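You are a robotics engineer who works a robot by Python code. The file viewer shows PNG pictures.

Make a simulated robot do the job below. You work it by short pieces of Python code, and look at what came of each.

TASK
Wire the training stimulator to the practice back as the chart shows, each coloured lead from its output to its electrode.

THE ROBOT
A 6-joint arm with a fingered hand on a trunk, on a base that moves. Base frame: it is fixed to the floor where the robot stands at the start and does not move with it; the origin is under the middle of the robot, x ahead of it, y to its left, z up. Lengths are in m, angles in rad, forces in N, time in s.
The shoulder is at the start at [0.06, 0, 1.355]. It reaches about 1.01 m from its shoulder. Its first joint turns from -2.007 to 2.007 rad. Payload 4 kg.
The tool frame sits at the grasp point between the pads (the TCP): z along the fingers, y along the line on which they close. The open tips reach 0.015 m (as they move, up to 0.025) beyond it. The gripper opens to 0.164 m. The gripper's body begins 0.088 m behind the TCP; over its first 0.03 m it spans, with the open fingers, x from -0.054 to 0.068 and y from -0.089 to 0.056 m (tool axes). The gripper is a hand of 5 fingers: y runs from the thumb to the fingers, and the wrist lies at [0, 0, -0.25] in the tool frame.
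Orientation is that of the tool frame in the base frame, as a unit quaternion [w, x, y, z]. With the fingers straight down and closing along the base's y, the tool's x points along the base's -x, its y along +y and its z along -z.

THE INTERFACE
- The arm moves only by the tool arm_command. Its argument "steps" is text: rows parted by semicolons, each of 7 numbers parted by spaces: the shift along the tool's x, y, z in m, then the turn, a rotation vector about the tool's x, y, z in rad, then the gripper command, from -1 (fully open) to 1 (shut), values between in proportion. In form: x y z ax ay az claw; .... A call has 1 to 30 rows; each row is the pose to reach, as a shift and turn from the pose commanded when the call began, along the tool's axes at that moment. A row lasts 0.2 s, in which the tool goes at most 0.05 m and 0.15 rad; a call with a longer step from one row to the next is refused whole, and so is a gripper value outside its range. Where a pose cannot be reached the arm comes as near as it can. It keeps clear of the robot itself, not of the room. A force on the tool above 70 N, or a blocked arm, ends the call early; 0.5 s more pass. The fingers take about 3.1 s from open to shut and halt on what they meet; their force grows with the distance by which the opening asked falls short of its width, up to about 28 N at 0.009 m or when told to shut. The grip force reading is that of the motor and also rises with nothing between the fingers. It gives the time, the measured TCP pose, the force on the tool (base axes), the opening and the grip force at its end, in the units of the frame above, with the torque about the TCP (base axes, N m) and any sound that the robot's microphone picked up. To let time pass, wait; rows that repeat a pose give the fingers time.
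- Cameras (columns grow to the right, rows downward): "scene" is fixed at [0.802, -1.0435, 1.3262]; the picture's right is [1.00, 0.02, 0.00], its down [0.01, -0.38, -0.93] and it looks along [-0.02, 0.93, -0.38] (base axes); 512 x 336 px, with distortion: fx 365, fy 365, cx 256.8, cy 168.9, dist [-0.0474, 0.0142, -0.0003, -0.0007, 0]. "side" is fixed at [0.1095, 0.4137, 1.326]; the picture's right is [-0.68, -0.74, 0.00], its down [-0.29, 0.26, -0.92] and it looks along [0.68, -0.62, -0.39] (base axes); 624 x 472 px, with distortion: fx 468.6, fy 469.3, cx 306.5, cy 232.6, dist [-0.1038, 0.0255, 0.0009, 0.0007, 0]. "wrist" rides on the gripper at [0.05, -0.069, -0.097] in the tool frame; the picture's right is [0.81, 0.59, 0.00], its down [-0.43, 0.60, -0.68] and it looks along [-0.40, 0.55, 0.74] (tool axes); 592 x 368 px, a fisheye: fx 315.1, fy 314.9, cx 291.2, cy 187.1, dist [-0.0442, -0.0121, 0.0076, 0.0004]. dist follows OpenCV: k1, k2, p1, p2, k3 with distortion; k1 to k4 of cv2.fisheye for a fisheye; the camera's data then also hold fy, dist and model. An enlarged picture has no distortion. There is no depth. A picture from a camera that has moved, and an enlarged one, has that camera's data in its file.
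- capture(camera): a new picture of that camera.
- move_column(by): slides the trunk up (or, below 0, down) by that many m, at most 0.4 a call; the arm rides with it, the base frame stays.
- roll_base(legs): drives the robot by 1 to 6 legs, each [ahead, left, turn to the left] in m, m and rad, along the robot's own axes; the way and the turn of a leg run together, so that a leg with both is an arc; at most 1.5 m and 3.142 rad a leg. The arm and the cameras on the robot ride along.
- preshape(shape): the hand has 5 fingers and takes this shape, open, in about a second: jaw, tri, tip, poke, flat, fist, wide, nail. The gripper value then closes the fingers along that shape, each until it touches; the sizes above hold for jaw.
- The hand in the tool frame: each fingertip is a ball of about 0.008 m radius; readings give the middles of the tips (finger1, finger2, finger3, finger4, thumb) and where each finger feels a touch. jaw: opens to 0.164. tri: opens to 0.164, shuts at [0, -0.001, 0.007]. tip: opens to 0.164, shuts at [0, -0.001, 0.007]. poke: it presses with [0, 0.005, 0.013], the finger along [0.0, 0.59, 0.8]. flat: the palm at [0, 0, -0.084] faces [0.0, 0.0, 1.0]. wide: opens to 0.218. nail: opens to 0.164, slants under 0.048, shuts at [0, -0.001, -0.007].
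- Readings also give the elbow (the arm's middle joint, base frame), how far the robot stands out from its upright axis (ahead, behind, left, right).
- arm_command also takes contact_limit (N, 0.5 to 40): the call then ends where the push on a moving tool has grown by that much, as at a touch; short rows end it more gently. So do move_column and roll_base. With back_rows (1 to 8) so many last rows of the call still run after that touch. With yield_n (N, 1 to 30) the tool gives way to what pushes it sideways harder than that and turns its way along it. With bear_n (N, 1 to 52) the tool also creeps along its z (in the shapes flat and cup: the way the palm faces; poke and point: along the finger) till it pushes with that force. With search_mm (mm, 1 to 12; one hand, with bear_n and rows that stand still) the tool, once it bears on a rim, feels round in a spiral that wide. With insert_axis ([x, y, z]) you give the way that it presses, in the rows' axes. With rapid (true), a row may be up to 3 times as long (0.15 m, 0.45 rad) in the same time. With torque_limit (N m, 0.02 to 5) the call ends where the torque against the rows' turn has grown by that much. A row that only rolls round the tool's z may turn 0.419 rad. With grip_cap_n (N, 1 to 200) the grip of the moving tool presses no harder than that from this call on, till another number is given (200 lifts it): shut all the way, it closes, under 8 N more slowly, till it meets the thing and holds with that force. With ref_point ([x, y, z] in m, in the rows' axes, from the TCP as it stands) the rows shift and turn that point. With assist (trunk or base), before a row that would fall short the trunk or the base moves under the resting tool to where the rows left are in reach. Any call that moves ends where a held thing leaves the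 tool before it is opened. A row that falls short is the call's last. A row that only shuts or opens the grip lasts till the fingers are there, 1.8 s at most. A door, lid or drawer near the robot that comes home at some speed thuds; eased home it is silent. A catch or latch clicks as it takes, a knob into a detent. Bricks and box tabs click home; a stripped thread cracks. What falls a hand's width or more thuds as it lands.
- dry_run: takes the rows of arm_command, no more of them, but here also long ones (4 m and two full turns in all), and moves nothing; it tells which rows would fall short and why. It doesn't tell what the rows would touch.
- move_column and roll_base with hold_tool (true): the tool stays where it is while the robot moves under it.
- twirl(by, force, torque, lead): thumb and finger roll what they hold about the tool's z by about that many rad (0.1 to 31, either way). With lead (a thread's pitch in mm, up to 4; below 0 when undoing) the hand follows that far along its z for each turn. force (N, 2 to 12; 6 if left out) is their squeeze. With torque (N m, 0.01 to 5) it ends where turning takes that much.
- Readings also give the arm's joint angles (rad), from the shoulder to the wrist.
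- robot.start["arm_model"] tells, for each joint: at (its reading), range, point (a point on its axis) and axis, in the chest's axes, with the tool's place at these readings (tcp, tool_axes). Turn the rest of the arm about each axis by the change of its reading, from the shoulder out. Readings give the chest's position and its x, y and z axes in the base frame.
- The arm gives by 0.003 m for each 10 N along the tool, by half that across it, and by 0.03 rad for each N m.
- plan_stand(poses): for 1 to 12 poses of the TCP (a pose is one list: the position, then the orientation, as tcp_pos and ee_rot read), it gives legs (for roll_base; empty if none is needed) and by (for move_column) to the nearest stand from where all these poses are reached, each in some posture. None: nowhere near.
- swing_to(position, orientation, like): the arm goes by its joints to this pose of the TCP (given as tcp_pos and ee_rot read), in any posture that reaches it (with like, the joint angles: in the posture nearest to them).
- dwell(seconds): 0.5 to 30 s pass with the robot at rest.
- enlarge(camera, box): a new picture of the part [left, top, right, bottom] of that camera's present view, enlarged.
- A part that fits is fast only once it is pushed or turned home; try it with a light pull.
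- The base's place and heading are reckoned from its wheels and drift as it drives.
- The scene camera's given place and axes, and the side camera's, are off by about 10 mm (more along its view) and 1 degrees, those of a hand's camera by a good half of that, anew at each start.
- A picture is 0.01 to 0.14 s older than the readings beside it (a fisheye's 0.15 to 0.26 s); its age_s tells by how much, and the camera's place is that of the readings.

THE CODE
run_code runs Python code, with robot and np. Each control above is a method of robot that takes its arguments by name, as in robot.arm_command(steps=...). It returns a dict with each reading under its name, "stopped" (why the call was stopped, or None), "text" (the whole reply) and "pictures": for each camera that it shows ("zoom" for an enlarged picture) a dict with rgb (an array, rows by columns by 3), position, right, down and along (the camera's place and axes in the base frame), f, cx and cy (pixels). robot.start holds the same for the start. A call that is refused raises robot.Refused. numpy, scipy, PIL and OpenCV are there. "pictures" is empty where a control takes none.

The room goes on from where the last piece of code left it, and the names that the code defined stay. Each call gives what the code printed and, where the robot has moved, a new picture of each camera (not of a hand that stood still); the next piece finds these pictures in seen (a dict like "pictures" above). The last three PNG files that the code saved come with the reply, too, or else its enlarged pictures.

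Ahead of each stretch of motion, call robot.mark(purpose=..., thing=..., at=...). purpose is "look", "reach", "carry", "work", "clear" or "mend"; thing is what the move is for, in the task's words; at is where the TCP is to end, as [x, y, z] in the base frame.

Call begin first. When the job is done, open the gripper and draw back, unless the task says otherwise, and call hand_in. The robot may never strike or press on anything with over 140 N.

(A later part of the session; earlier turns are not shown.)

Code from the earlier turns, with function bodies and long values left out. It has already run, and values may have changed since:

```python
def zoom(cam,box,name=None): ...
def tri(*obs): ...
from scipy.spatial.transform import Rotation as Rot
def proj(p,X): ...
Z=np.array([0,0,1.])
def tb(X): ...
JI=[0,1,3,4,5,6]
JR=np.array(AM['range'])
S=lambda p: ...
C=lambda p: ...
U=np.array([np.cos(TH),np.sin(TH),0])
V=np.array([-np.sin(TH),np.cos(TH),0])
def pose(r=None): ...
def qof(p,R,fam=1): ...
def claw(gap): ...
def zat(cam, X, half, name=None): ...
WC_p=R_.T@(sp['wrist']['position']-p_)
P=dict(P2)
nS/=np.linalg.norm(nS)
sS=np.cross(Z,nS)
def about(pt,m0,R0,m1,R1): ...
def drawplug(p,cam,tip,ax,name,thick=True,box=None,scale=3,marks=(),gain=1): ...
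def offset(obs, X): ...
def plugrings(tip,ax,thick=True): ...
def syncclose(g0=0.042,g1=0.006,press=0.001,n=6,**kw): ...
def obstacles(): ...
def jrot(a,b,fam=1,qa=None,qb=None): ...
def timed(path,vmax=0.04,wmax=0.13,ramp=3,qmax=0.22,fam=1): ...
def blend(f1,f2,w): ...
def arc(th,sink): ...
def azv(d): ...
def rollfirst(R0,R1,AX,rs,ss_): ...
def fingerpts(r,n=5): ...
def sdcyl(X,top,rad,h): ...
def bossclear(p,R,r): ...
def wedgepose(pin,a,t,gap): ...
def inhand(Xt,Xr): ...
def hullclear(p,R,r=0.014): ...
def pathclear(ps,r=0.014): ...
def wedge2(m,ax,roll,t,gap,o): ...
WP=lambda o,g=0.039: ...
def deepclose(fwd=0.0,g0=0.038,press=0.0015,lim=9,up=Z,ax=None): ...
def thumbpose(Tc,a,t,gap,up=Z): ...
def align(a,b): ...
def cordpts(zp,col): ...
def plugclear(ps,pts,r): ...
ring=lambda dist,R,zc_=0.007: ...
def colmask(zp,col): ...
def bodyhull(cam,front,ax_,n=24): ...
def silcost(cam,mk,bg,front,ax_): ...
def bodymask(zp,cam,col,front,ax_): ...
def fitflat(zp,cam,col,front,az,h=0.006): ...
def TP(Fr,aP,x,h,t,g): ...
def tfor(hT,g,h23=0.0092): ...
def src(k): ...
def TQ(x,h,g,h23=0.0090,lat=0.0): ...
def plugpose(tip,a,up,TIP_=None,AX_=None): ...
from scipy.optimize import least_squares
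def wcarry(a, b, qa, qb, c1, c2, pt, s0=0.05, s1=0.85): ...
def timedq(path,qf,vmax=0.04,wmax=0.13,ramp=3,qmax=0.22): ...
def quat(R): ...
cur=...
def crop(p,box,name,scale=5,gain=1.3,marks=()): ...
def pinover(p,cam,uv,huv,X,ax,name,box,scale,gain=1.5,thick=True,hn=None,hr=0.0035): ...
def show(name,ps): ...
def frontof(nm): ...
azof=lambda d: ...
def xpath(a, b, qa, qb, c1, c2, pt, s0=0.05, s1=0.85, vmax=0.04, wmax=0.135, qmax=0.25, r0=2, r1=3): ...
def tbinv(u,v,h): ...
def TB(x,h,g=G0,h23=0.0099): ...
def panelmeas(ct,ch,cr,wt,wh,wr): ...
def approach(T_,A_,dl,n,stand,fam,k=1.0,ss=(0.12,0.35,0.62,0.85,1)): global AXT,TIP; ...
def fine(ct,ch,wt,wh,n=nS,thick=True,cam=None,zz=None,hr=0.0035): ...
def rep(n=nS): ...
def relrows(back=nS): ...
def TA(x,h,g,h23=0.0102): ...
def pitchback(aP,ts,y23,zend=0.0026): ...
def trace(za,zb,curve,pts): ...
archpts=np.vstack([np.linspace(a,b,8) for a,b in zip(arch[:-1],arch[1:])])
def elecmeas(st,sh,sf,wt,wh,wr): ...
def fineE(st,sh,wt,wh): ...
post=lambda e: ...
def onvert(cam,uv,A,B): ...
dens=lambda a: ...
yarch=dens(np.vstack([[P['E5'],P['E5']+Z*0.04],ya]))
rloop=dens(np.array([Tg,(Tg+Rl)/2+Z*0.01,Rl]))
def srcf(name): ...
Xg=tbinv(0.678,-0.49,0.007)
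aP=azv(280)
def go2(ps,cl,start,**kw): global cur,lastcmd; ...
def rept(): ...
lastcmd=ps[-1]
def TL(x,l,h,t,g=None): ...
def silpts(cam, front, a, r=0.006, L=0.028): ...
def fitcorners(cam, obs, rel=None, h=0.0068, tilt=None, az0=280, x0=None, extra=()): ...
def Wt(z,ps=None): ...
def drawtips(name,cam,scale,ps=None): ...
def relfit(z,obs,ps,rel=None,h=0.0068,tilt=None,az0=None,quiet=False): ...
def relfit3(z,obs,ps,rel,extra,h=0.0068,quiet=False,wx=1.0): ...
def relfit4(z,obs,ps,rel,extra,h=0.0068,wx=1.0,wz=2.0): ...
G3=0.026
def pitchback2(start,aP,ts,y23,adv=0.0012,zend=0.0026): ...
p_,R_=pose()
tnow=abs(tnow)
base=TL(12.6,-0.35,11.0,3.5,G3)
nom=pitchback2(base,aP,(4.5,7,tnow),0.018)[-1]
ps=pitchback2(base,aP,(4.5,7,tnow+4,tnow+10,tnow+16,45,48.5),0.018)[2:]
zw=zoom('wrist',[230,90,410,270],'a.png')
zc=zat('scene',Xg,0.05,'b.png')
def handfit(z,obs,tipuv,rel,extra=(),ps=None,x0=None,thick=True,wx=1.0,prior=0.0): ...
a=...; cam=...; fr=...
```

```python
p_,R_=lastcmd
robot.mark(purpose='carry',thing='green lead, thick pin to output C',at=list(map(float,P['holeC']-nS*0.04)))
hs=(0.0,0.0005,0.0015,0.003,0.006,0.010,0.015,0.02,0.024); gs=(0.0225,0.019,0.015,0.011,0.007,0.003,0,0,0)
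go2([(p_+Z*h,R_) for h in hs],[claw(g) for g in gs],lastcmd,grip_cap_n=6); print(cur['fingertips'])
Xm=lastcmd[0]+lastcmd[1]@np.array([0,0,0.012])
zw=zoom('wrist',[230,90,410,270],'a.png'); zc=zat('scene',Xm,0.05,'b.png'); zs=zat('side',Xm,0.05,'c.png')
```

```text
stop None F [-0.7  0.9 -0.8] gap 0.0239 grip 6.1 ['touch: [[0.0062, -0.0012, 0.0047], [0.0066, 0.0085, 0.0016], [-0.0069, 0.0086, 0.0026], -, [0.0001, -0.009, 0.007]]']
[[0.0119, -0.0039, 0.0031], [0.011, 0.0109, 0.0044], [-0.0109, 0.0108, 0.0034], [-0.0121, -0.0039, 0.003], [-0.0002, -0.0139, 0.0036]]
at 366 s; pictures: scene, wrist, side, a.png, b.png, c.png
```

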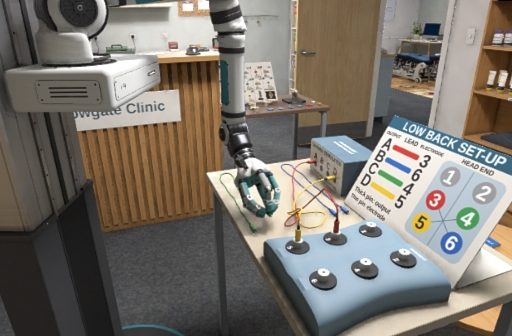

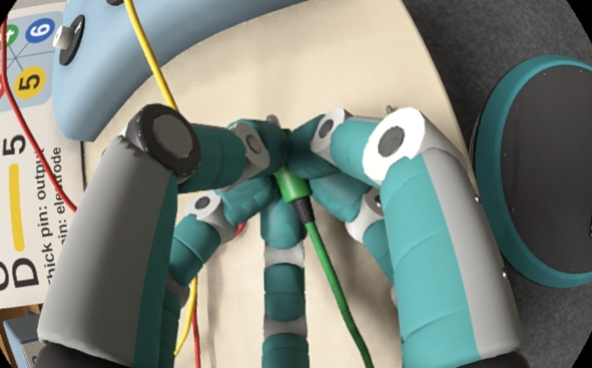

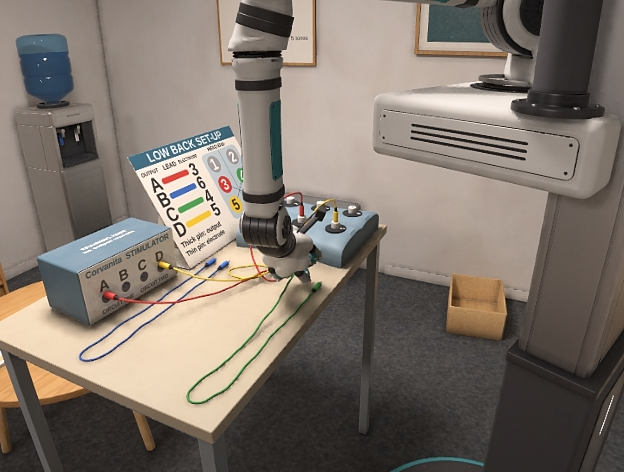

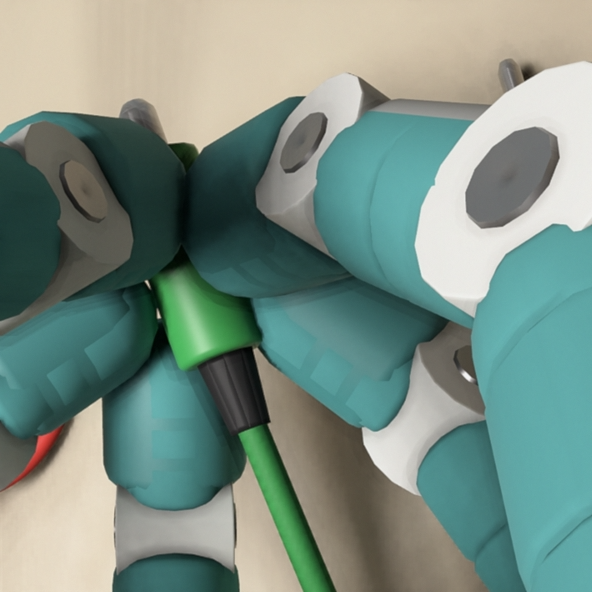

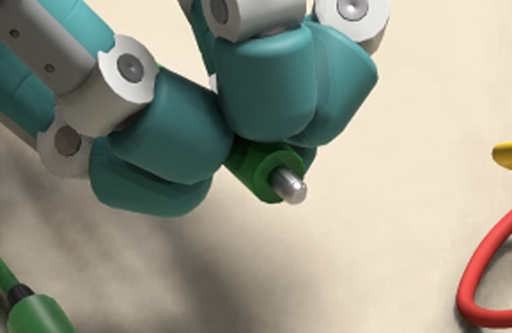

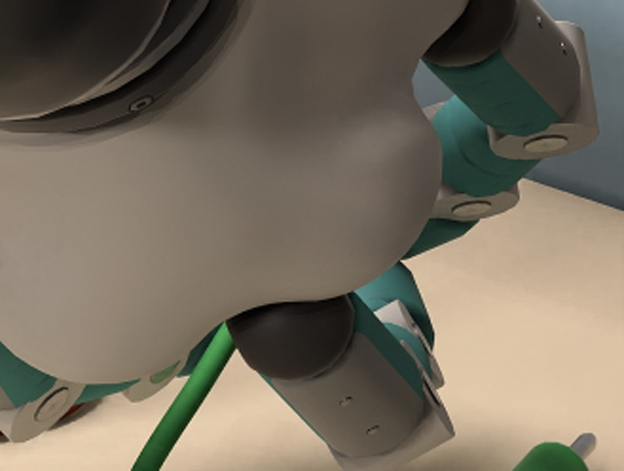

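```python
TIP,AXT,fr,a,cam=handfit(zw,[None,None,(260,338),(181,367)],(135,107),(252,424),[(C(zc),0.009,(297,194)),(C(zc),0.0,(279,176))])
drawplug(zw,cam,fr+a*0.009,a,'a.png',scale=1.5); drawtips('a.png',cam,1.5,lastcmd)
for k in ['plugpose','xpath','panelmeas','approach','fine','rep','relrows']: print(srcf(k)); print()
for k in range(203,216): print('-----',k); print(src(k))
```

```text
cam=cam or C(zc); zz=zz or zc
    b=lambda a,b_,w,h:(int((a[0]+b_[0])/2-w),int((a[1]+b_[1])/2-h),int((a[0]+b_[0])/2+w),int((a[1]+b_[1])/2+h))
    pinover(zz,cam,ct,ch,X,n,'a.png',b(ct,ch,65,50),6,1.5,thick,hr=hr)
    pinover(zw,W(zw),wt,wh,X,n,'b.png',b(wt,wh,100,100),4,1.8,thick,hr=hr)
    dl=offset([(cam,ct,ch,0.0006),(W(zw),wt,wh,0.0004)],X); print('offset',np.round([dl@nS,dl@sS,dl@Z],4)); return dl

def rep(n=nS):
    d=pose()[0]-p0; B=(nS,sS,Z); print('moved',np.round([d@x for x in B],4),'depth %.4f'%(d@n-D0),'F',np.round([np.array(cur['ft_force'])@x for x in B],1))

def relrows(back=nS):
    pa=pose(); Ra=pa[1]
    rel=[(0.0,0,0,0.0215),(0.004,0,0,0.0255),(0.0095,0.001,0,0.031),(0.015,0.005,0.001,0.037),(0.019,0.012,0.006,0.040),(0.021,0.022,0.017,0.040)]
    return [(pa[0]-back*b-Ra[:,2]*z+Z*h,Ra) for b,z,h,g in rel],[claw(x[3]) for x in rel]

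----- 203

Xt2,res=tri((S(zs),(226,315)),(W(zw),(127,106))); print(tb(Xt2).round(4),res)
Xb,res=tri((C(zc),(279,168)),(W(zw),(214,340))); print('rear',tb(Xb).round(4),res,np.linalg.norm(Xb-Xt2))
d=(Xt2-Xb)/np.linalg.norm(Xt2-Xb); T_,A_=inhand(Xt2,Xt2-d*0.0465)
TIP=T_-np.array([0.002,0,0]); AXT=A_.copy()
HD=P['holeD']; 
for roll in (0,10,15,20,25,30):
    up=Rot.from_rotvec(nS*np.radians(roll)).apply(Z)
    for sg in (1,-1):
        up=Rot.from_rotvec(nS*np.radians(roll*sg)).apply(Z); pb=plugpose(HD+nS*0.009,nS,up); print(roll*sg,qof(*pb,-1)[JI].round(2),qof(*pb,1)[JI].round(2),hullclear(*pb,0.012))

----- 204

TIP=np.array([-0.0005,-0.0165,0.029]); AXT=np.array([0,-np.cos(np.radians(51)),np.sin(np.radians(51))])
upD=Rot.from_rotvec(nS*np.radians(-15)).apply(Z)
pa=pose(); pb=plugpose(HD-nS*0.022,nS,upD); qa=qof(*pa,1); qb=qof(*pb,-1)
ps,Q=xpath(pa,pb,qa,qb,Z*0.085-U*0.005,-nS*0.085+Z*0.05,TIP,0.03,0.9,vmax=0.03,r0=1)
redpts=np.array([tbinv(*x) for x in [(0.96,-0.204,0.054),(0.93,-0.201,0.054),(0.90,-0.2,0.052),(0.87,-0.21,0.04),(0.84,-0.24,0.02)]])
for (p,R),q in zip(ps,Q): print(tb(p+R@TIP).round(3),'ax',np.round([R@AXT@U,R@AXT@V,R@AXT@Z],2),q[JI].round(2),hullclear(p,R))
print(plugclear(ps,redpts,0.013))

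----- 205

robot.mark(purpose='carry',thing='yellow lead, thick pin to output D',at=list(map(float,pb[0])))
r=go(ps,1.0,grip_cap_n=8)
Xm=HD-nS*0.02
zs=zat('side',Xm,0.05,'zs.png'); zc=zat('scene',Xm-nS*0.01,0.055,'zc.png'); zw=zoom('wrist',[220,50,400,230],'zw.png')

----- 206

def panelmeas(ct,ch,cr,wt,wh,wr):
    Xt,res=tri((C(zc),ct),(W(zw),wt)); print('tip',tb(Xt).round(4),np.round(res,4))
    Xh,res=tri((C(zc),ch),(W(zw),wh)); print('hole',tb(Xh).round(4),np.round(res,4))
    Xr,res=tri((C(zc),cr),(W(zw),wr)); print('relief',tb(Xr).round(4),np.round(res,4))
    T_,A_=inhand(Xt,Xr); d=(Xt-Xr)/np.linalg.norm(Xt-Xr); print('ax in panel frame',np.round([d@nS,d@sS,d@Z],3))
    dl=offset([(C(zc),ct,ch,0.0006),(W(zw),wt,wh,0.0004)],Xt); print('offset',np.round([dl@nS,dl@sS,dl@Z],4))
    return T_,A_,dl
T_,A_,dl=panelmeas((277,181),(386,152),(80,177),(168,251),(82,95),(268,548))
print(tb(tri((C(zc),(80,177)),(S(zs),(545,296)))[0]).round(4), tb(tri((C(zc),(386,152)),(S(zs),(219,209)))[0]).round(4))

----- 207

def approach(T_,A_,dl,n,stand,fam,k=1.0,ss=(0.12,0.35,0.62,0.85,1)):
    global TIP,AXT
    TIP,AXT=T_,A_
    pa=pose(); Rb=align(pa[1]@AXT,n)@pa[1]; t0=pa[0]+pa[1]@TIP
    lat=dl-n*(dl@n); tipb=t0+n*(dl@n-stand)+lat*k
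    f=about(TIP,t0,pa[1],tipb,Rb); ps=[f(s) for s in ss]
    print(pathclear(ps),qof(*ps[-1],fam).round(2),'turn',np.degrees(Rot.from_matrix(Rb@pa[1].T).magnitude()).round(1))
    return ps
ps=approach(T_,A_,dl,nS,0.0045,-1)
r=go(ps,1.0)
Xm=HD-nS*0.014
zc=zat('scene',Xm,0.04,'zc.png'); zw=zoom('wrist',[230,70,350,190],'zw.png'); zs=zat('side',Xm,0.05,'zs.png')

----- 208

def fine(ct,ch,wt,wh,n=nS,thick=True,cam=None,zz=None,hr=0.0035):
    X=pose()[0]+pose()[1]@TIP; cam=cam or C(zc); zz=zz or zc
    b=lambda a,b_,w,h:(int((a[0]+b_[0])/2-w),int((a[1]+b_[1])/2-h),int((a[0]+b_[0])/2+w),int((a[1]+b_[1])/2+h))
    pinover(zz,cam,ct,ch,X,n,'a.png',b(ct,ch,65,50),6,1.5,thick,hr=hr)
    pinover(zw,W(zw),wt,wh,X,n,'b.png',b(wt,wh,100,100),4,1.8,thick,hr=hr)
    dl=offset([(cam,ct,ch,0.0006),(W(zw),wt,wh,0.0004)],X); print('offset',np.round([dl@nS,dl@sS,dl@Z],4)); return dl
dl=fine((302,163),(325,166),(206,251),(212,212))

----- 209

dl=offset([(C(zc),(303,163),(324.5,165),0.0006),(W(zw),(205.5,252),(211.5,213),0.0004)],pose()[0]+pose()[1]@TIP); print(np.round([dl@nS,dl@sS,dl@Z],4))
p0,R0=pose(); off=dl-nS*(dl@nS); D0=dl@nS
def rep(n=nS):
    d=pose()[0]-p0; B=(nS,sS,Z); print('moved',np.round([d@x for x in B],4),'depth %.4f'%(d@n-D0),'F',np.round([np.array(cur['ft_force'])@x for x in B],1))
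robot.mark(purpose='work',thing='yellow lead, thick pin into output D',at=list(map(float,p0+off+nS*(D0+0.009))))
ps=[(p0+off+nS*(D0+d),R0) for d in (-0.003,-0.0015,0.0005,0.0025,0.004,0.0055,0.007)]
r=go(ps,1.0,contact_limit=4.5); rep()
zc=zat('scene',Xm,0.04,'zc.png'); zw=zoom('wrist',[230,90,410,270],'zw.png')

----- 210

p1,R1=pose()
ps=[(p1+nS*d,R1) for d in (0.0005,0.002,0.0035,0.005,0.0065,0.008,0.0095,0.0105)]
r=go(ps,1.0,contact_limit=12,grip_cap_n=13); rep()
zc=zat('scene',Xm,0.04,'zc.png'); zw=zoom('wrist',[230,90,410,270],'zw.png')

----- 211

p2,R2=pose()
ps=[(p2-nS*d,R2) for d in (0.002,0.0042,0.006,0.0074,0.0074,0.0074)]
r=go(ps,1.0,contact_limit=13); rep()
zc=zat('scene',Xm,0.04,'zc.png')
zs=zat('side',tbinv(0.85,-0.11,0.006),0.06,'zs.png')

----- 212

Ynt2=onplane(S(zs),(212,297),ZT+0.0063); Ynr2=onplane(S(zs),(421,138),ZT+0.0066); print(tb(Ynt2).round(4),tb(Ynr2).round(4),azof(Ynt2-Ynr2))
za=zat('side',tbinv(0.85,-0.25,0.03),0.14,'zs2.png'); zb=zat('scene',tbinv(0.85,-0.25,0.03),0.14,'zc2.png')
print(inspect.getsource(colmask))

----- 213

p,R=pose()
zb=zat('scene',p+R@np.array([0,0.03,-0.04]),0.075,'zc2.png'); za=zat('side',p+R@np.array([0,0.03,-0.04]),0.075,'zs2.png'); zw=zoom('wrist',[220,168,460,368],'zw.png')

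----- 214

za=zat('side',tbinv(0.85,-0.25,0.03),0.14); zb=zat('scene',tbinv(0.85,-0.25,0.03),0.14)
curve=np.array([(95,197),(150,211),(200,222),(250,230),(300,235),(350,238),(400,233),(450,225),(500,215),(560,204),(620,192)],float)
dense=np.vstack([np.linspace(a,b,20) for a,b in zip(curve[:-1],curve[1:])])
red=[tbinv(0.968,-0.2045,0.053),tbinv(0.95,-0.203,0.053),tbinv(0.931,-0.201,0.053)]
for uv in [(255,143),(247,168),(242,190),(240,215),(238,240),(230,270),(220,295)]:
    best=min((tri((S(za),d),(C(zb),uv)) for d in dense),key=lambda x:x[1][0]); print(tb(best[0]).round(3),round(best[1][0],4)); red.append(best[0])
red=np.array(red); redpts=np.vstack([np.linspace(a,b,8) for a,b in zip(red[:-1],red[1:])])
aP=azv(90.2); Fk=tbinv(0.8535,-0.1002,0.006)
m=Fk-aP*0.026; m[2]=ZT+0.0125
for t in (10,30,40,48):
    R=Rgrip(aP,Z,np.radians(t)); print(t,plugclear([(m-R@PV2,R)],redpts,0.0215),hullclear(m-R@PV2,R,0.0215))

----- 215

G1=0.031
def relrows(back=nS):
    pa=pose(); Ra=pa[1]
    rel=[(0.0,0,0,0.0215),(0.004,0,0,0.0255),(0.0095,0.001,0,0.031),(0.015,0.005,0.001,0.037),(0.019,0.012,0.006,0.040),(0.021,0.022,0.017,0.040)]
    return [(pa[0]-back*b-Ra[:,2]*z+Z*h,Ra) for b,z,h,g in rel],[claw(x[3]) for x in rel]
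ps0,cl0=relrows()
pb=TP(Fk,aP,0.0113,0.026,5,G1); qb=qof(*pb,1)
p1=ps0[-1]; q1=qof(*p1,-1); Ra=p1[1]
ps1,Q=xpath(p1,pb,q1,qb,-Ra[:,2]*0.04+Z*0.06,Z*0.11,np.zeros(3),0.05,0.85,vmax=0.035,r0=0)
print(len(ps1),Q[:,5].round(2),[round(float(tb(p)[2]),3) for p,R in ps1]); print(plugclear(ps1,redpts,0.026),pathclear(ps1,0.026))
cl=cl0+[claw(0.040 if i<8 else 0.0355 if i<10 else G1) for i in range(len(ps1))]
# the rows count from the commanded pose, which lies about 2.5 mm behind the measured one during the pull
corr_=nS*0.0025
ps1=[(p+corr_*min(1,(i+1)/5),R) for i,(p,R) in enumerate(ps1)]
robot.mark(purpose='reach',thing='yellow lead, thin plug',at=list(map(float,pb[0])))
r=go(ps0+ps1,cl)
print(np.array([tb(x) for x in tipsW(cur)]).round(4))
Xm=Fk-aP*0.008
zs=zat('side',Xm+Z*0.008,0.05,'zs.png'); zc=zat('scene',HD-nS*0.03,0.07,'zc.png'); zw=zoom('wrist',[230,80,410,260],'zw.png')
at 366 s; pictures: a.png
```

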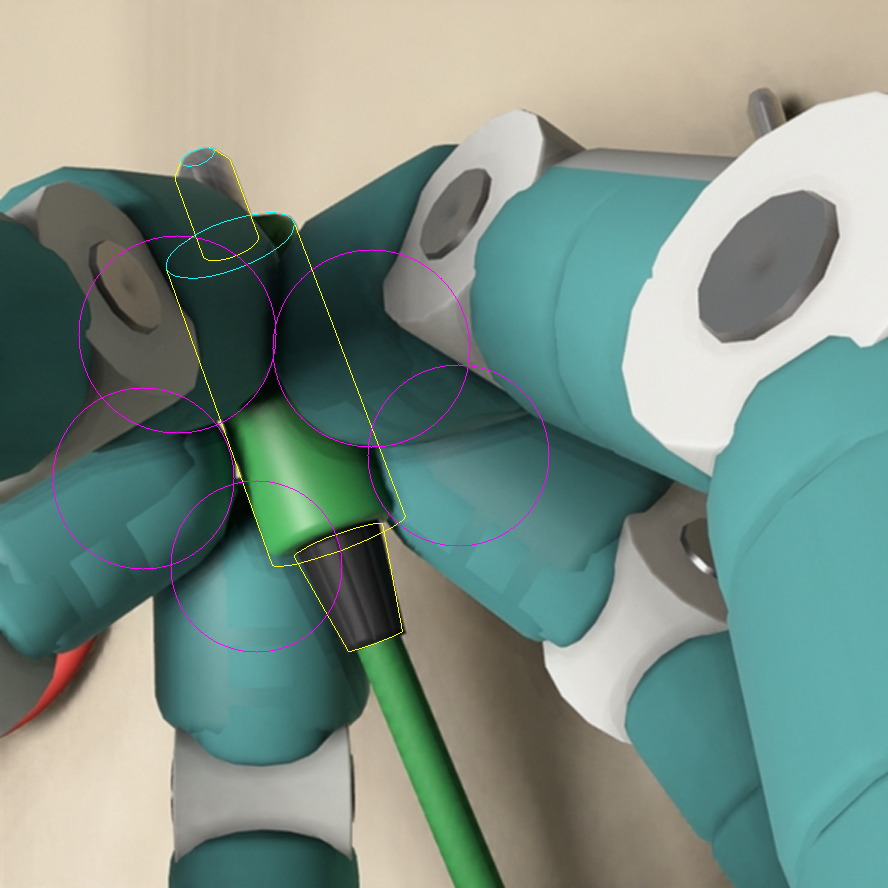

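```python
TIP,AXT,fr,a,cam=handfit(zw,[None,None,(260,338),(181,367)],(135,107),(252,424),[(C(zc),0.009,(297,194)),(C(zc),0.0,(279,176))])
for k in ['plugpose','xpath','obstacles']: print(srcf(k)); print()
print(tb(P['holeC']),tb(P['holeB']),tb(P['holeD']),tb(P['holeA']) if 'holeA' in P else '',[nS@U,nS@V])
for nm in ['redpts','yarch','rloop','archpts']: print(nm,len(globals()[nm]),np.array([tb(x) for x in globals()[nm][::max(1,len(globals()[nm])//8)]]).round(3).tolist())
```

```text
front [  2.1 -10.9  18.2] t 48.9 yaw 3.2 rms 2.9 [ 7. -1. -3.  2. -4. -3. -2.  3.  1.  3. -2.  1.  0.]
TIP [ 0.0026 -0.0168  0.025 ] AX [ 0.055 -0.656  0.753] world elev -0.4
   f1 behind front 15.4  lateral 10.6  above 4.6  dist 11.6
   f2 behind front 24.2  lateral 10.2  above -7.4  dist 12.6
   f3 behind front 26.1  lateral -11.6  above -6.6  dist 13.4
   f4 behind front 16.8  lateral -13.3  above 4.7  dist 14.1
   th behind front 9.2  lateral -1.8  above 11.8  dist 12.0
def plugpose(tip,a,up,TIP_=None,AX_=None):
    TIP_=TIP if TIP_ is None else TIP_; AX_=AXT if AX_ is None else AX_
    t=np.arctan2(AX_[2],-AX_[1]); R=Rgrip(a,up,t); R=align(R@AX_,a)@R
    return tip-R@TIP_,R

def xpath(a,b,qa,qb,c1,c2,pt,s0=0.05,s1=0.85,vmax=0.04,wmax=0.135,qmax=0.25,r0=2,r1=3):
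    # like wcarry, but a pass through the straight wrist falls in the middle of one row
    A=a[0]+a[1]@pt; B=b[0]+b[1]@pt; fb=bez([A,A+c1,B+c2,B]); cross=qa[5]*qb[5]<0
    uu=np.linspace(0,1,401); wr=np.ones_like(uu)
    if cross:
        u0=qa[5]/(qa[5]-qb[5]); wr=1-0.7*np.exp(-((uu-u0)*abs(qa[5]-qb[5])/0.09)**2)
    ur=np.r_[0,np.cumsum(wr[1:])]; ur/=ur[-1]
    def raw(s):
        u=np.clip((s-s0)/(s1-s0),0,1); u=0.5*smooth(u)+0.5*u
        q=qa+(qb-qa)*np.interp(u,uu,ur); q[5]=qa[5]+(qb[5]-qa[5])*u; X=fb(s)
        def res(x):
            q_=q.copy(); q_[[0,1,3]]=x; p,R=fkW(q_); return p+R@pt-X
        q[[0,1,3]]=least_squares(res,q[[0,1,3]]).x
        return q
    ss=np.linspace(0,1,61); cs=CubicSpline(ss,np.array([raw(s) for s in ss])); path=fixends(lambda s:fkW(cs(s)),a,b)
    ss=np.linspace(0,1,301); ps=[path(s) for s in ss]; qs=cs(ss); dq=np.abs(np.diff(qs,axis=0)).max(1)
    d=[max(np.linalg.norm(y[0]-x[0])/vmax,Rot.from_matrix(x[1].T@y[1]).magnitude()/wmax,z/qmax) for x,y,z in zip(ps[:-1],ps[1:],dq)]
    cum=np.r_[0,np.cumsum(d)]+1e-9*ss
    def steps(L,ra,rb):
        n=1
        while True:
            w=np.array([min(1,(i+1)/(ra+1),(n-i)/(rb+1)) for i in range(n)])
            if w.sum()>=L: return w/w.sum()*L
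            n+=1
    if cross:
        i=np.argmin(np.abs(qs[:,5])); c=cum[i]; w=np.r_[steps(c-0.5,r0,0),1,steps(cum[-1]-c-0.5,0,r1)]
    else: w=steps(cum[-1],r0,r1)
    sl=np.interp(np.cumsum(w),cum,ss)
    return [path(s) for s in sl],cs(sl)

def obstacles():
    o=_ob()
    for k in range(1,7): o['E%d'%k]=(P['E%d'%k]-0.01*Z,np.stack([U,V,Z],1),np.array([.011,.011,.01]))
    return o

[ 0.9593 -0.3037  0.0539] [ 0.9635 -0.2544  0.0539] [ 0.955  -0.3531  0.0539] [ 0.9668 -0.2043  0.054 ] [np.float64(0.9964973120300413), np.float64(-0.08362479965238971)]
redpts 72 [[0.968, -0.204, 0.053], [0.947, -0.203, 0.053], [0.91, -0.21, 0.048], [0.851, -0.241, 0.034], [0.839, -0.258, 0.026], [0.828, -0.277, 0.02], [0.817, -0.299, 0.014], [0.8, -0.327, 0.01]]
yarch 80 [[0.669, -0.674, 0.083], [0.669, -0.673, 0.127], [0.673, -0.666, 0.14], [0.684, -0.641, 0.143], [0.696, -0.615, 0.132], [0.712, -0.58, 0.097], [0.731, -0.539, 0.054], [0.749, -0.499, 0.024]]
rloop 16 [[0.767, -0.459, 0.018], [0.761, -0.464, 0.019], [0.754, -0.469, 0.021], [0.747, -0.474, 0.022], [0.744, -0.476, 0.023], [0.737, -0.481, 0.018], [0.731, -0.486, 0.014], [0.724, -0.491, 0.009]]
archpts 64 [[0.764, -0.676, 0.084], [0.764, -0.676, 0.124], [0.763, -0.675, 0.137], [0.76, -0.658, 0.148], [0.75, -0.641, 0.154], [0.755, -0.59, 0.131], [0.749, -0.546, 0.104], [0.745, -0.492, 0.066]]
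at 366 s; pictures: none, as the robot has not moved
```

```python
za=zat('side',tbinv(0.82,-0.3,0.03),0.2,'a.png'); zb=zat('scene',tbinv(0.82,-0.3,0.03),0.2,'b.png')
```

```text
at 366 s; pictures: a.png, b.png
```

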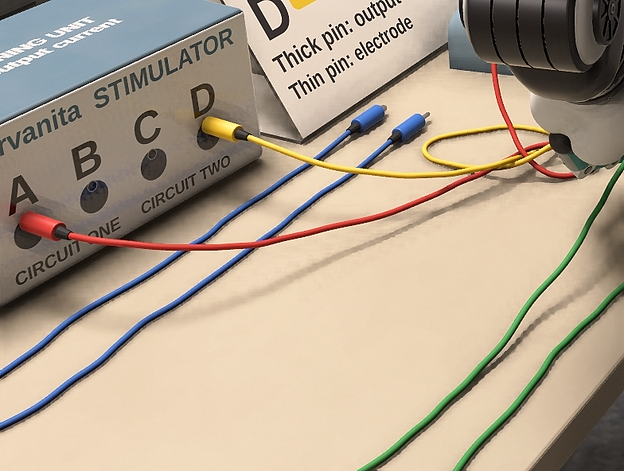

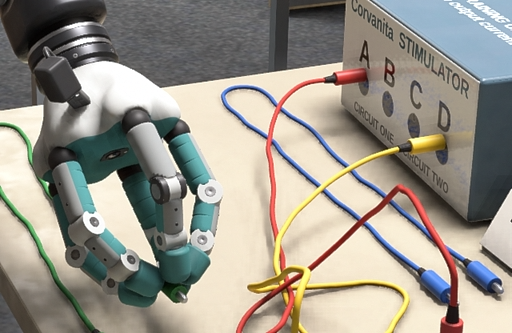

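```python
def span(sidec,scenepts,head):
    curve=np.array(sidec,float); dense=np.vstack([np.linspace(a,b,20) for a,b in zip(curve[:-1],curve[1:])]); out=list(head)
    for uv in scenepts:
        best=min((tri((S(za),d),(C(zb),uv)) for d in dense),key=lambda x:x[1][0]); print(tb(best[0]).round(3),round(best[1][0],4),end=' '); out.append(best[0])
    print(); out=np.array(out); return np.vstack([np.linspace(a,b,8) for a,b in zip(out[:-1],out[1:])])
yspan=span([(245,137),(290,150),(330,165),(380,173),(430,176),(480,172),(510,165),(550,148)],[(400,150),(370,160),(340,178),(310,200),(290,225),(279,250),(280,275)],[P['holeD'],P['holeD']-nS*0.028])
rspan=span([(70,236),(120,244),(170,247),(220,247),(270,242),(320,232),(370,219),(420,202),(470,181),(520,160)],[(325,80),(295,90),(275,115),(269,150),(273,190),(275,220),(270,260)],[P['holeA'],P['holeA']-nS*0.028])
HC=P['holeC']
for roll in (-25,-20,-15,-10,-5,0,5,10,15):
    up=Rot.from_rotvec(nS*np.radians(roll)).apply(Z); pb=plugpose(HC+nS*0.009,nS,up)
    q1=qof(*pb,1); q2=qof(*pb,-1)
    print(roll,q1[JI].round(2) if q1 is not None else None,q2[JI].round(2) if q2 is not None else None,hullclear(*pb,0.012),'y',plugclear([pb],yspan,0.013),plugclear([pb],yspan,0.028),'r',plugclear([pb],rspan,0.013),plugclear([pb],rspan,0.028))
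print(JR if 'JR' in globals() else '')
```

```text
[ 0.919 -0.353  0.051] 0.0001 [ 0.892 -0.355  0.048] 0.0002 [ 0.864 -0.361  0.04 ] 0.0003 [ 0.832 -0.374  0.033] 0.0003 [ 0.806 -0.394  0.026] 0.0001 [ 0.787 -0.417  0.021] 0.0001 [ 0.776 -0.441  0.015] 0.0001 
[ 0.93  -0.204  0.052] 0.0001 [ 0.898 -0.211  0.051] 0.0002 [ 0.868 -0.236  0.042] 0.0001 [ 0.845 -0.274  0.03 ] 0.0001 [ 0.827 -0.322  0.018] 0.0002 [ 0.81  -0.361  0.014] 0.0 [ 0.776 -0.424  0.018] 0.0002 
-25 [-0.77  1.39  1.43 -2.12  0.71 -0.91] [-0.77  1.39  1.43  1.02 -0.71  2.23] {'stim': 0.0014} y [0.017] [0.008] r [0.009] [0.005]
-20 [-0.75  1.37  1.47 -2.23  0.67 -0.77] [-0.75  1.37  1.47  0.91 -0.67  2.38] {'stim': 0.0014} y [0.015] [0.008] r [0.011] [0.006]
-15 [-0.72  1.35  1.5  -2.35  0.64 -0.61] [-0.72  1.35  1.5   0.79 -0.64  2.53] {'stim': 0.0014} y [0.014] [0.008] r [0.012] [0.007]
-10 [-0.7   1.34  1.53 -2.48  0.62 -0.45] [-0.7   1.34  1.53  0.66 -0.62  2.69] {'stim': 0.0014} y [0.013] [0.008] r [0.014] [0.008]
-5 [-0.67  1.33  1.55 -2.62  0.62 -0.29] [-0.67  1.33  1.55  0.52 -0.62  2.85] {'stim': 0.0014} y [0.012] [0.007] r [0.015] [0.009]
0 [-0.64  1.32  1.57 -2.76  0.62 -0.12] [-0.64  1.32  1.57  0.38 -0.62  3.02] {'stim': 0.0014} y [0.011] [0.006] r [0.017] [0.01]
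5 [-0.61  1.32  1.58 -2.9   0.63  0.04] [-0.61  1.32  1.58  0.24 -0.63 -3.1 ] {'stim': 0.0014} y [0.009] [0.002] r [0.018] [0.011]
10 [-0.59  1.33  1.59 -3.04  0.65  0.2 ] [-0.59  1.33  1.59  0.1  -0.65 -2.94] {'stim': 0.0014} y [0.006] [-0.001] r [0.019] [0.012]
15 [-0.56  1.33  1.59  3.12  0.68  0.34] [-0.56  1.33  1.59 -0.02 -0.68 -2.8 ] {'stim': 0.0014} y [0.002] [-0.005] r [0.021] [0.013]
[[-1.9548  1.9548]
 [-0.3142  2.7053]
 [ 0.      0.    ]
 [ 0.0349  2.5656]
 [-2.8623  2.8623]
 [-1.4137  1.4137]
 [-3.002   3.002 ]]
at 366 s; pictures: none, as the robot has not moved
```

```python
TIP=np.array([0.0012,-0.0152,0.0275]); AXT=np.array([0.03,-np.cos(np.radians(49.5)),np.sin(np.radians(49.5))]); AXT/=np.linalg.norm(AXT)
upC=Rot.from_rotvec(nS*np.radians(-12)).apply(Z)
pa=lastcmd; pb=plugpose(HC-nS*0.022,nS,upC); qa=qof(*pa,1); qb=qof(*pb,1)
print(qa[JI].round(2),qb[JI].round(2))
ps,Q=xpath(pa,pb,qa,qb,Z*0.075+V*0.05,-nS*0.075+Z*0.05,TIP,0.03,0.9,vmax=0.03,r0=1)
allc=np.vstack([yspan,rspan,yarch,rloop,archpts])
for (p,R),q,c in zip(ps,Q,plugclear(ps,allc,0.013)): print(tb(p+R@TIP).round(3),'ax',np.round([R@AXT@U,R@AXT@V,R@AXT@Z],2),q[JI].round(2),hullclear(p,R),c,round(float(np.linalg.norm(allc-(p+R@TIP),axis=1).min()),3))
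```

```text
[-0.72  1.27  1.88 -1.41  0.85  0.  ] [-0.74  1.31  1.62 -2.42  0.71 -0.45]
[ 0.68  -0.499  0.058] ax [ 0.18 -0.98 -0.02] [-0.74  1.23  1.91 -1.42  0.84 -0.  ] {} 0.028 0.064
[ 0.687 -0.482  0.073] ax [ 0.3  -0.95 -0.03] [-0.78  1.18  1.97 -1.49  0.83 -0.03] {} 0.038 0.055
[ 0.699 -0.465  0.082] ax [ 0.42 -0.91 -0.04] [-0.81  1.15  2.01 -1.57  0.82 -0.07] {} 0.043 0.049
[ 0.714 -0.447  0.089] ax [ 0.53 -0.85 -0.05] [-0.83  1.12  2.03 -1.65  0.81 -0.1 ] {} 0.05 0.049
[ 0.731 -0.429  0.094] ax [ 0.63 -0.77 -0.07] [-0.84  1.1   2.05 -1.74  0.8  -0.14] {} 0.058 0.057
[ 0.75  -0.41   0.097] ax [ 0.72 -0.68 -0.08] [-0.84  1.09  2.05 -1.83  0.79 -0.19] {} 0.066 0.072
[ 0.772 -0.391  0.098] ax [ 0.81 -0.59 -0.08] [-0.84  1.08  2.03 -1.93  0.78 -0.23] {} 0.079 0.079
[ 0.796 -0.371  0.097] ax [ 0.87 -0.48 -0.09] [-0.83  1.09  2.01 -2.04  0.76 -0.28] {} 0.073 0.072
[ 0.822 -0.352  0.094] ax [ 0.92 -0.37 -0.09] [-0.82  1.1   1.97 -2.14  0.75 -0.32] {} 0.064 0.065
[ 0.847 -0.335  0.089] ax [ 0.96 -0.27 -0.08] [-0.8   1.13  1.91 -2.24  0.73 -0.37] {} 0.052 0.058
[ 0.874 -0.32   0.082] ax [ 0.98 -0.18 -0.06] [-0.78  1.17  1.85 -2.32  0.72 -0.41] {} 0.037 0.053
[ 0.9   -0.309  0.073] ax [ 0.99 -0.1  -0.05] [-0.76  1.21  1.77 -2.4   0.71 -0.44] {} 0.023 0.052
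[ 0.919 -0.303  0.065] ax [ 1.   -0.08 -0.02] [-0.75  1.26  1.7  -2.42  0.71 -0.45] {} 0.012 0.049
[ 0.931 -0.302  0.058] ax [ 1.   -0.08 -0.01] [-0.75  1.3   1.64 -2.42  0.71 -0.45] {} 0.003 0.049
[ 0.937 -0.302  0.054] ax [ 1.   -0.08  0.  ] [-0.75  1.31  1.62 -2.42  0.71 -0.45] {} -0.002 0.05
at 366 s; pictures: none, as the robot has not moved
```

```python
upC=Rot.from_rotvec(nS*np.radians(-8)).apply(Z)
pb=plugpose(HC-nS*0.014+Z*0.002,nS,upC); qb=qof(*pb,1)
ps,Q=xpath(pa,pb,qa,qb,Z*0.075+V*0.05,-nS*0.065+Z*0.055,TIP,0.03,0.9,vmax=0.03,r0=1)
print(len(ps),Q[-1][JI].round(2),plugclear(ps,yspan,0.013),plugclear(ps,rspan,0.013),pathclear(ps))
for d in (0.0045,0,-0.009):
    pp=plugpose(HC-nS*d,nS,upC); print(d,plugclear([pp],yspan,0.013),plugclear([pp],rspan,0.013))
```

```text
15 [-0.72  1.31  1.62 -2.52  0.68 -0.35] [0.081, 0.088, 0.09, 0.089, 0.085, 0.082, 0.077, 0.071, 0.062, 0.054, 0.045, 0.037, 0.029, 0.025, 0.022] [0.078, 0.085, 0.087, 0.085, 0.082, 0.082, 0.079, 0.074, 0.065, 0.054, 0.04, 0.028, 0.016, 0.007, 0.003] {}
0.0045 [0.019] [0.006]
0 [0.017] [0.009]
-0.009 [0.014] [0.015]
at 366 s; pictures: none, as the robot has not moved
```

```python
robot.mark(purpose='carry',thing='green lead, thick pin to output C',at=list(map(float,pb[0])))
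go2(ps,1.0,lastcmd,grip_cap_n=8); print(cur['fingertips'])
Xm=HC-nS*0.02
zs=zat('side',Xm,0.05,'c.png'); zc=zat('scene',Xm-nS*0.005,0.05,'b.png'); zw=zoom('wrist',[220,50,400,230],'a.png')
```

```text
stop None F [0.3 0.4 0.3] gap 0.0239 grip 8.2 ['touch: [[0.0071, -0.0019, 0.004], [0.0065, 0.0071, 0.0023], [-0.0064, 0.0077, 0.002], [-0.0069, -0.0023, 0.0032], [-0.0004, -0.0087, 0.0057]]']
[[0.0109, -0.0035, 0.0018], [0.011, 0.0096, 0.0028], [-0.0118, 0.0097, 0.0042], [-0.0106, -0.0037, 0.0026], [-0.0002, -0.0126, 0.0031]]
at 369 s; pictures: scene, wrist, side, c.png, b.png, a.png
```

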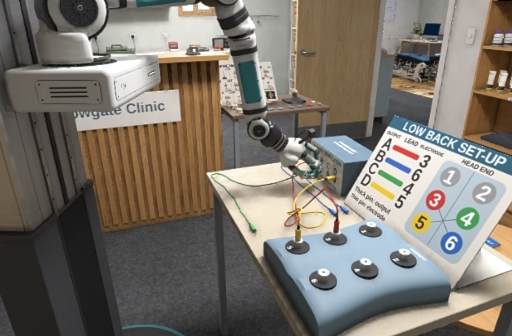

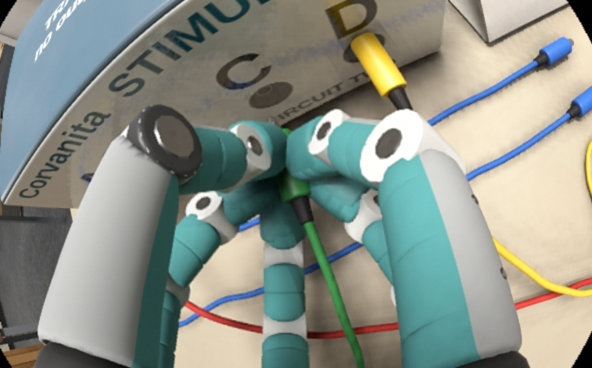

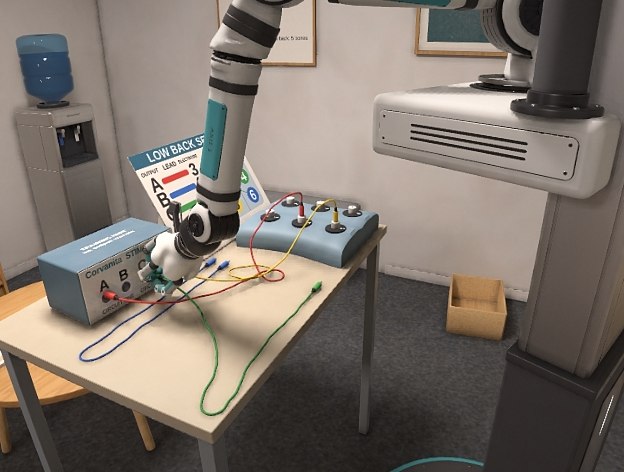

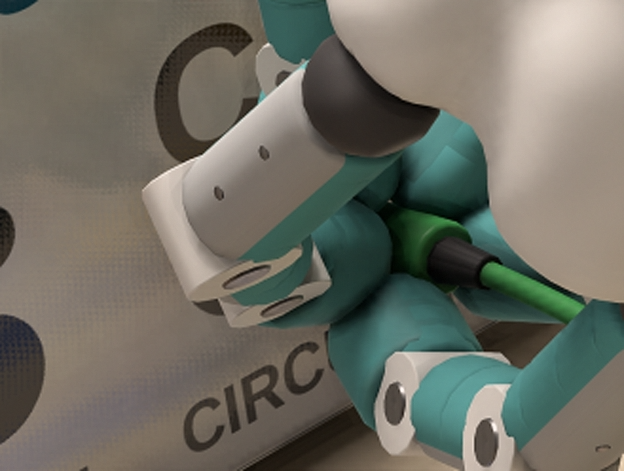

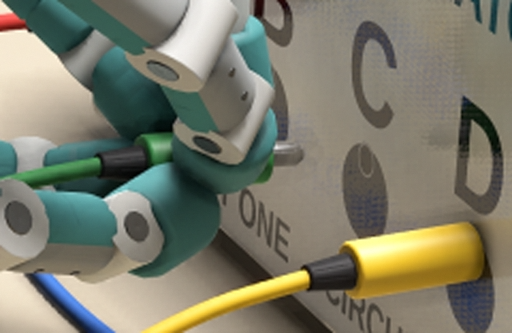

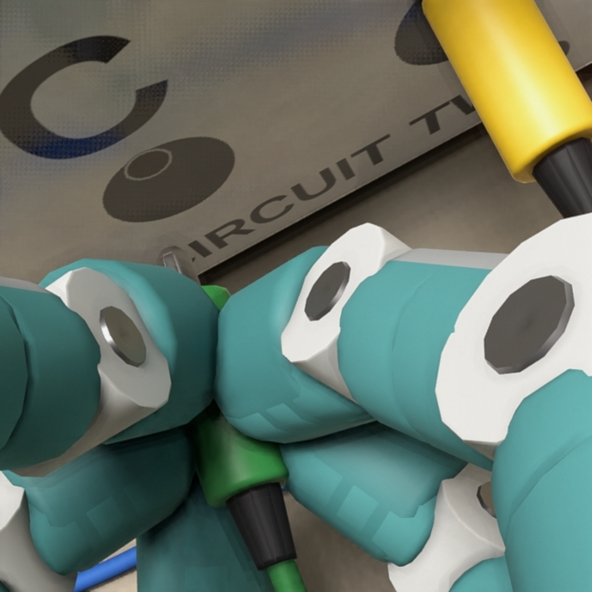

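```python
print(srcf('offset')); print(srcf('pinover'))
def panelmeas2(ct,ch,cr,wt,wh,wr,sr=None):
    cw=Wt(zw,lastcmd); cc=C(zc); p,R=lastcmd
    Xt,res=tri((cc,ct),(cw,wt)); print('tip',tb(Xt).round(4),np.round(res,4))
    Xh,res=tri((cc,ch),(cw,wh)); print('hole',tb(Xh).round(4),np.round(res,4))
    Xr,res=tri(*([(cc,cr),(cw,wr)]+([(S(zs),sr)] if sr else []))); print('relief',tb(Xr).round(4),np.round(res,4))
    d=(Xt-Xr)/np.linalg.norm(Xt-Xr); print('len',np.linalg.norm(Xt-Xr).round(4),'ax in panel frame',np.round([d@nS,d@sS,d@Z],3))
    T_=R.T@(Xt-p); A_=R.T@d; print('TIP',T_.round(4),'AX',A_.round(3))
    dl=offset([(cc,ct,ch,0.0006),(cw,wt,wh,0.0004)],Xt); print('offset',np.round([dl@nS,dl@sS,dl@Z],4))
    return T_,A_,dl
T_,A_,dl=panelmeas2((303,154),(367,160),(101,165),(171,253),(148,164),(277,561),(488,273))
T_,A_,dl=panelmeas2((303,154),(367,160),(101,165),(171,253),(148,164),(277,561))
```

```text
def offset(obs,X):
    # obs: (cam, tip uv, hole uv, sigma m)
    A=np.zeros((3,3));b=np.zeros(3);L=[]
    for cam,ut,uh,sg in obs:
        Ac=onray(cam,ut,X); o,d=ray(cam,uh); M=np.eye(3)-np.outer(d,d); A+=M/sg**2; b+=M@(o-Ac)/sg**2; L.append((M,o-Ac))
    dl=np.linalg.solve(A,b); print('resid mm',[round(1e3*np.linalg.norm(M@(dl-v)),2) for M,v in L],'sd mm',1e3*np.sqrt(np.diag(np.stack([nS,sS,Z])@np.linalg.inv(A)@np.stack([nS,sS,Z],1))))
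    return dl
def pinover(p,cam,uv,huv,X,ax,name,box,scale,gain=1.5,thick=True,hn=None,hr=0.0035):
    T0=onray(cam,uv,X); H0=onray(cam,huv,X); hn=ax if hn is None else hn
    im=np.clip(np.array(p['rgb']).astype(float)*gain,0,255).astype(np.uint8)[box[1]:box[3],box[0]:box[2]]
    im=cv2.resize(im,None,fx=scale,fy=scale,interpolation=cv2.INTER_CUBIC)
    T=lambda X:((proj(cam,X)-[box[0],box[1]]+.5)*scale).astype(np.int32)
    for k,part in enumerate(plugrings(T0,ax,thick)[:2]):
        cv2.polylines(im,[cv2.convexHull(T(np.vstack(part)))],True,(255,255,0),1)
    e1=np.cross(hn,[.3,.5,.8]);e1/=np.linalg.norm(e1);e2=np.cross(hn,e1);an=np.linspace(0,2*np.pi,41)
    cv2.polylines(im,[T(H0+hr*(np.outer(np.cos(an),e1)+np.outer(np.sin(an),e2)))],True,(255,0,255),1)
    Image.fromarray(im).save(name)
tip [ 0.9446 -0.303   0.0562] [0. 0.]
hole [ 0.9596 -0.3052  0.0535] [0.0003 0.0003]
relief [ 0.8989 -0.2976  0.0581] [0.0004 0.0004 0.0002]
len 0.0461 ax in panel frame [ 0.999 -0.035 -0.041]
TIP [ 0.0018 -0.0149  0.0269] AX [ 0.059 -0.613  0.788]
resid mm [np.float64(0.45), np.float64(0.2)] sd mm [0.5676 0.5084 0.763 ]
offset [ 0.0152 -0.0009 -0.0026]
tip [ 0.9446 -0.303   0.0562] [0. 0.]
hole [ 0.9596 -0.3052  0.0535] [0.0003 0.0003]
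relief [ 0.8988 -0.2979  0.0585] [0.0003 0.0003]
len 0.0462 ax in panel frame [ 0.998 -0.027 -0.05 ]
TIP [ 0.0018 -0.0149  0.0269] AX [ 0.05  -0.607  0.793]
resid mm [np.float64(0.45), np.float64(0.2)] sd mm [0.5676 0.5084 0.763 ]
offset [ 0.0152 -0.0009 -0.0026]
at 369 s; pictures: none, as the robot has not moved
```

```python
def approach2(T_,A_,dl,n,stand,fam=1,ss=(0.15,0.45,0.78,1)):
    global TIP,AXT
    TIP,AXT=T_,A_
    pa=lastcmd; Rb=align(pa[1]@AXT,n)@pa[1]; t0=pa[0]+pa[1]@TIP
    la=dl-n*(dl@n); tipb=t0+n*(dl@n-stand)+la
    f=about(TIP,t0,pa[1],tipb,Rb); ps=[f(s) for s in ss]
    print(pathclear(ps),qof(*ps[-1],fam).round(2),'turn',np.degrees(Rot.from_matrix(Rb@pa[1].T).magnitude()).round(1))
    return ps
ps=approach2(T_,A_,dl,nS,0.0045)
print(plugclear(ps,rspan,0.013),plugclear(ps,yspan,0.013))
go2(ps,1.0,lastcmd)
Xm=HC-nS*0.012
zc=zat('scene',Xm,0.04,'b.png'); zw=zoom('wrist',[230,70,350,190],'a.png')
```

```text
{} [-0.7   1.34  0.    1.59 -2.59  0.73 -0.31] turn 3.3
[0.003, 0.003, 0.004, 0.005] [0.021, 0.019, 0.016, 0.014]
stop None F [-1.  -0.3 -0.6] gap 0.0236 grip 7.3 ['touch: [[0.0068, -0.0021, 0.0047], [0.0062, 0.0068, 0.0019], [-0.0064, 0.0082, 0.0021], [-0.007, -0.0026, 0.0035], [-0.0004, -0.0079, 0.0054]]']
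at 371 s; pictures: scene, wrist, side, b.png, a.png
```

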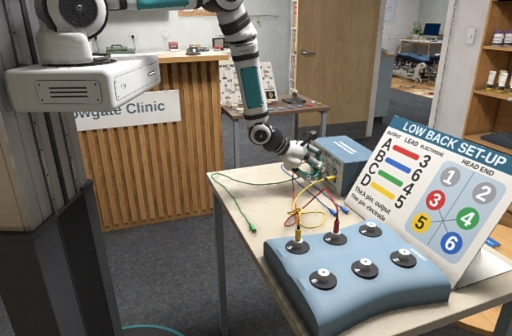

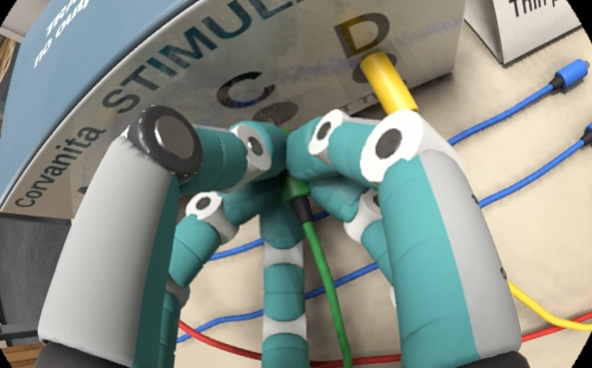

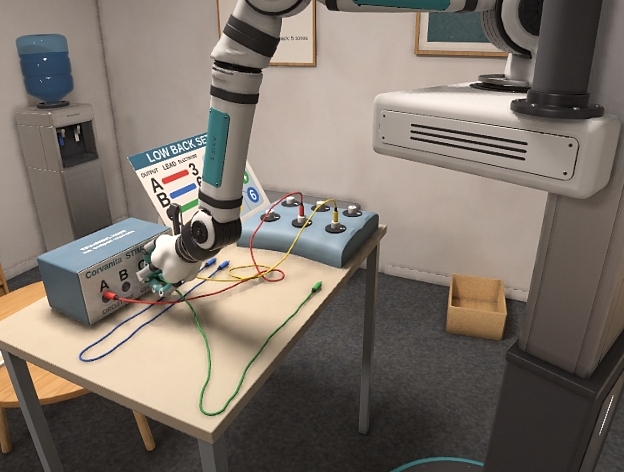

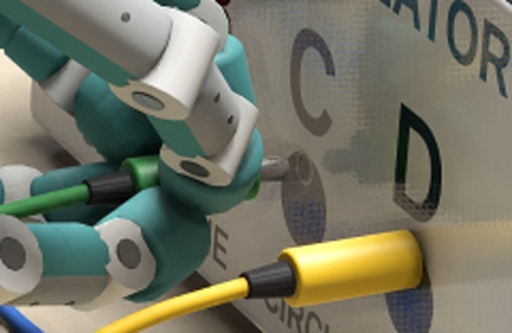

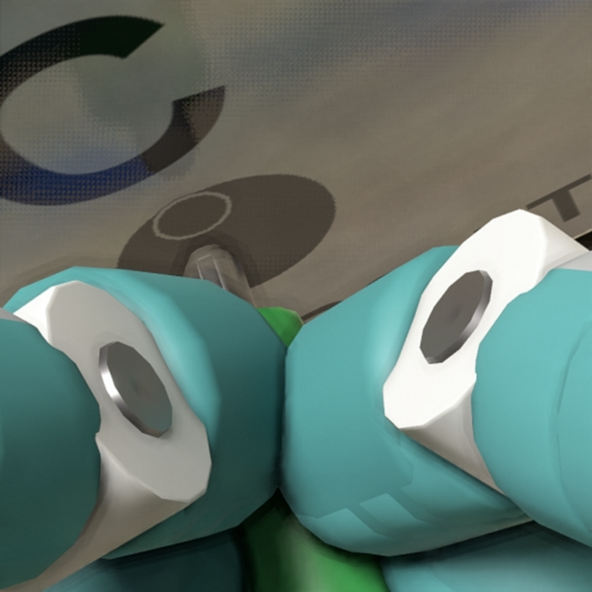

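```python
def fine2(ct,ch,wt,wh,n=nS,thick=True,cam=None,zz=None,hr=0.0035):
    X=lastcmd[0]+lastcmd[1]@TIP; cam=cam or C(zc); zz=zz or zc; cw=Wt(zw,lastcmd)
    b=lambda a,b_,w,h:(max(0,int((a[0]+b_[0])/2-w)),max(0,int((a[1]+b_[1])/2-h)),int((a[0]+b_[0])/2+w),int((a[1]+b_[1])/2+h))
    pinover(zz,cam,ct,ch,X,n,'a.png',b(ct,ch,65,50),6,1.5,thick,hr=hr)
    pinover(zw,cw,wt,wh,X,n,'b.png',b(wt,wh,100,100),4,1.8,thick,hr=hr)
    dl=offset([(cam,ct,ch,0.0006),(cw,wt,wh,0.0004)],X); print('offset',np.round([dl@nS,dl@sS,dl@Z],4)); return dl
dl=fine2((286,166),(302,168),(205,252),(192,215))
```

```text
resid mm [np.float64(0.3), np.float64(0.13)] sd mm [0.5689 0.5352 0.7849]
offset [ 0.0043  0.0003 -0.001 ]
at 371 s; pictures: a.png, b.png
```

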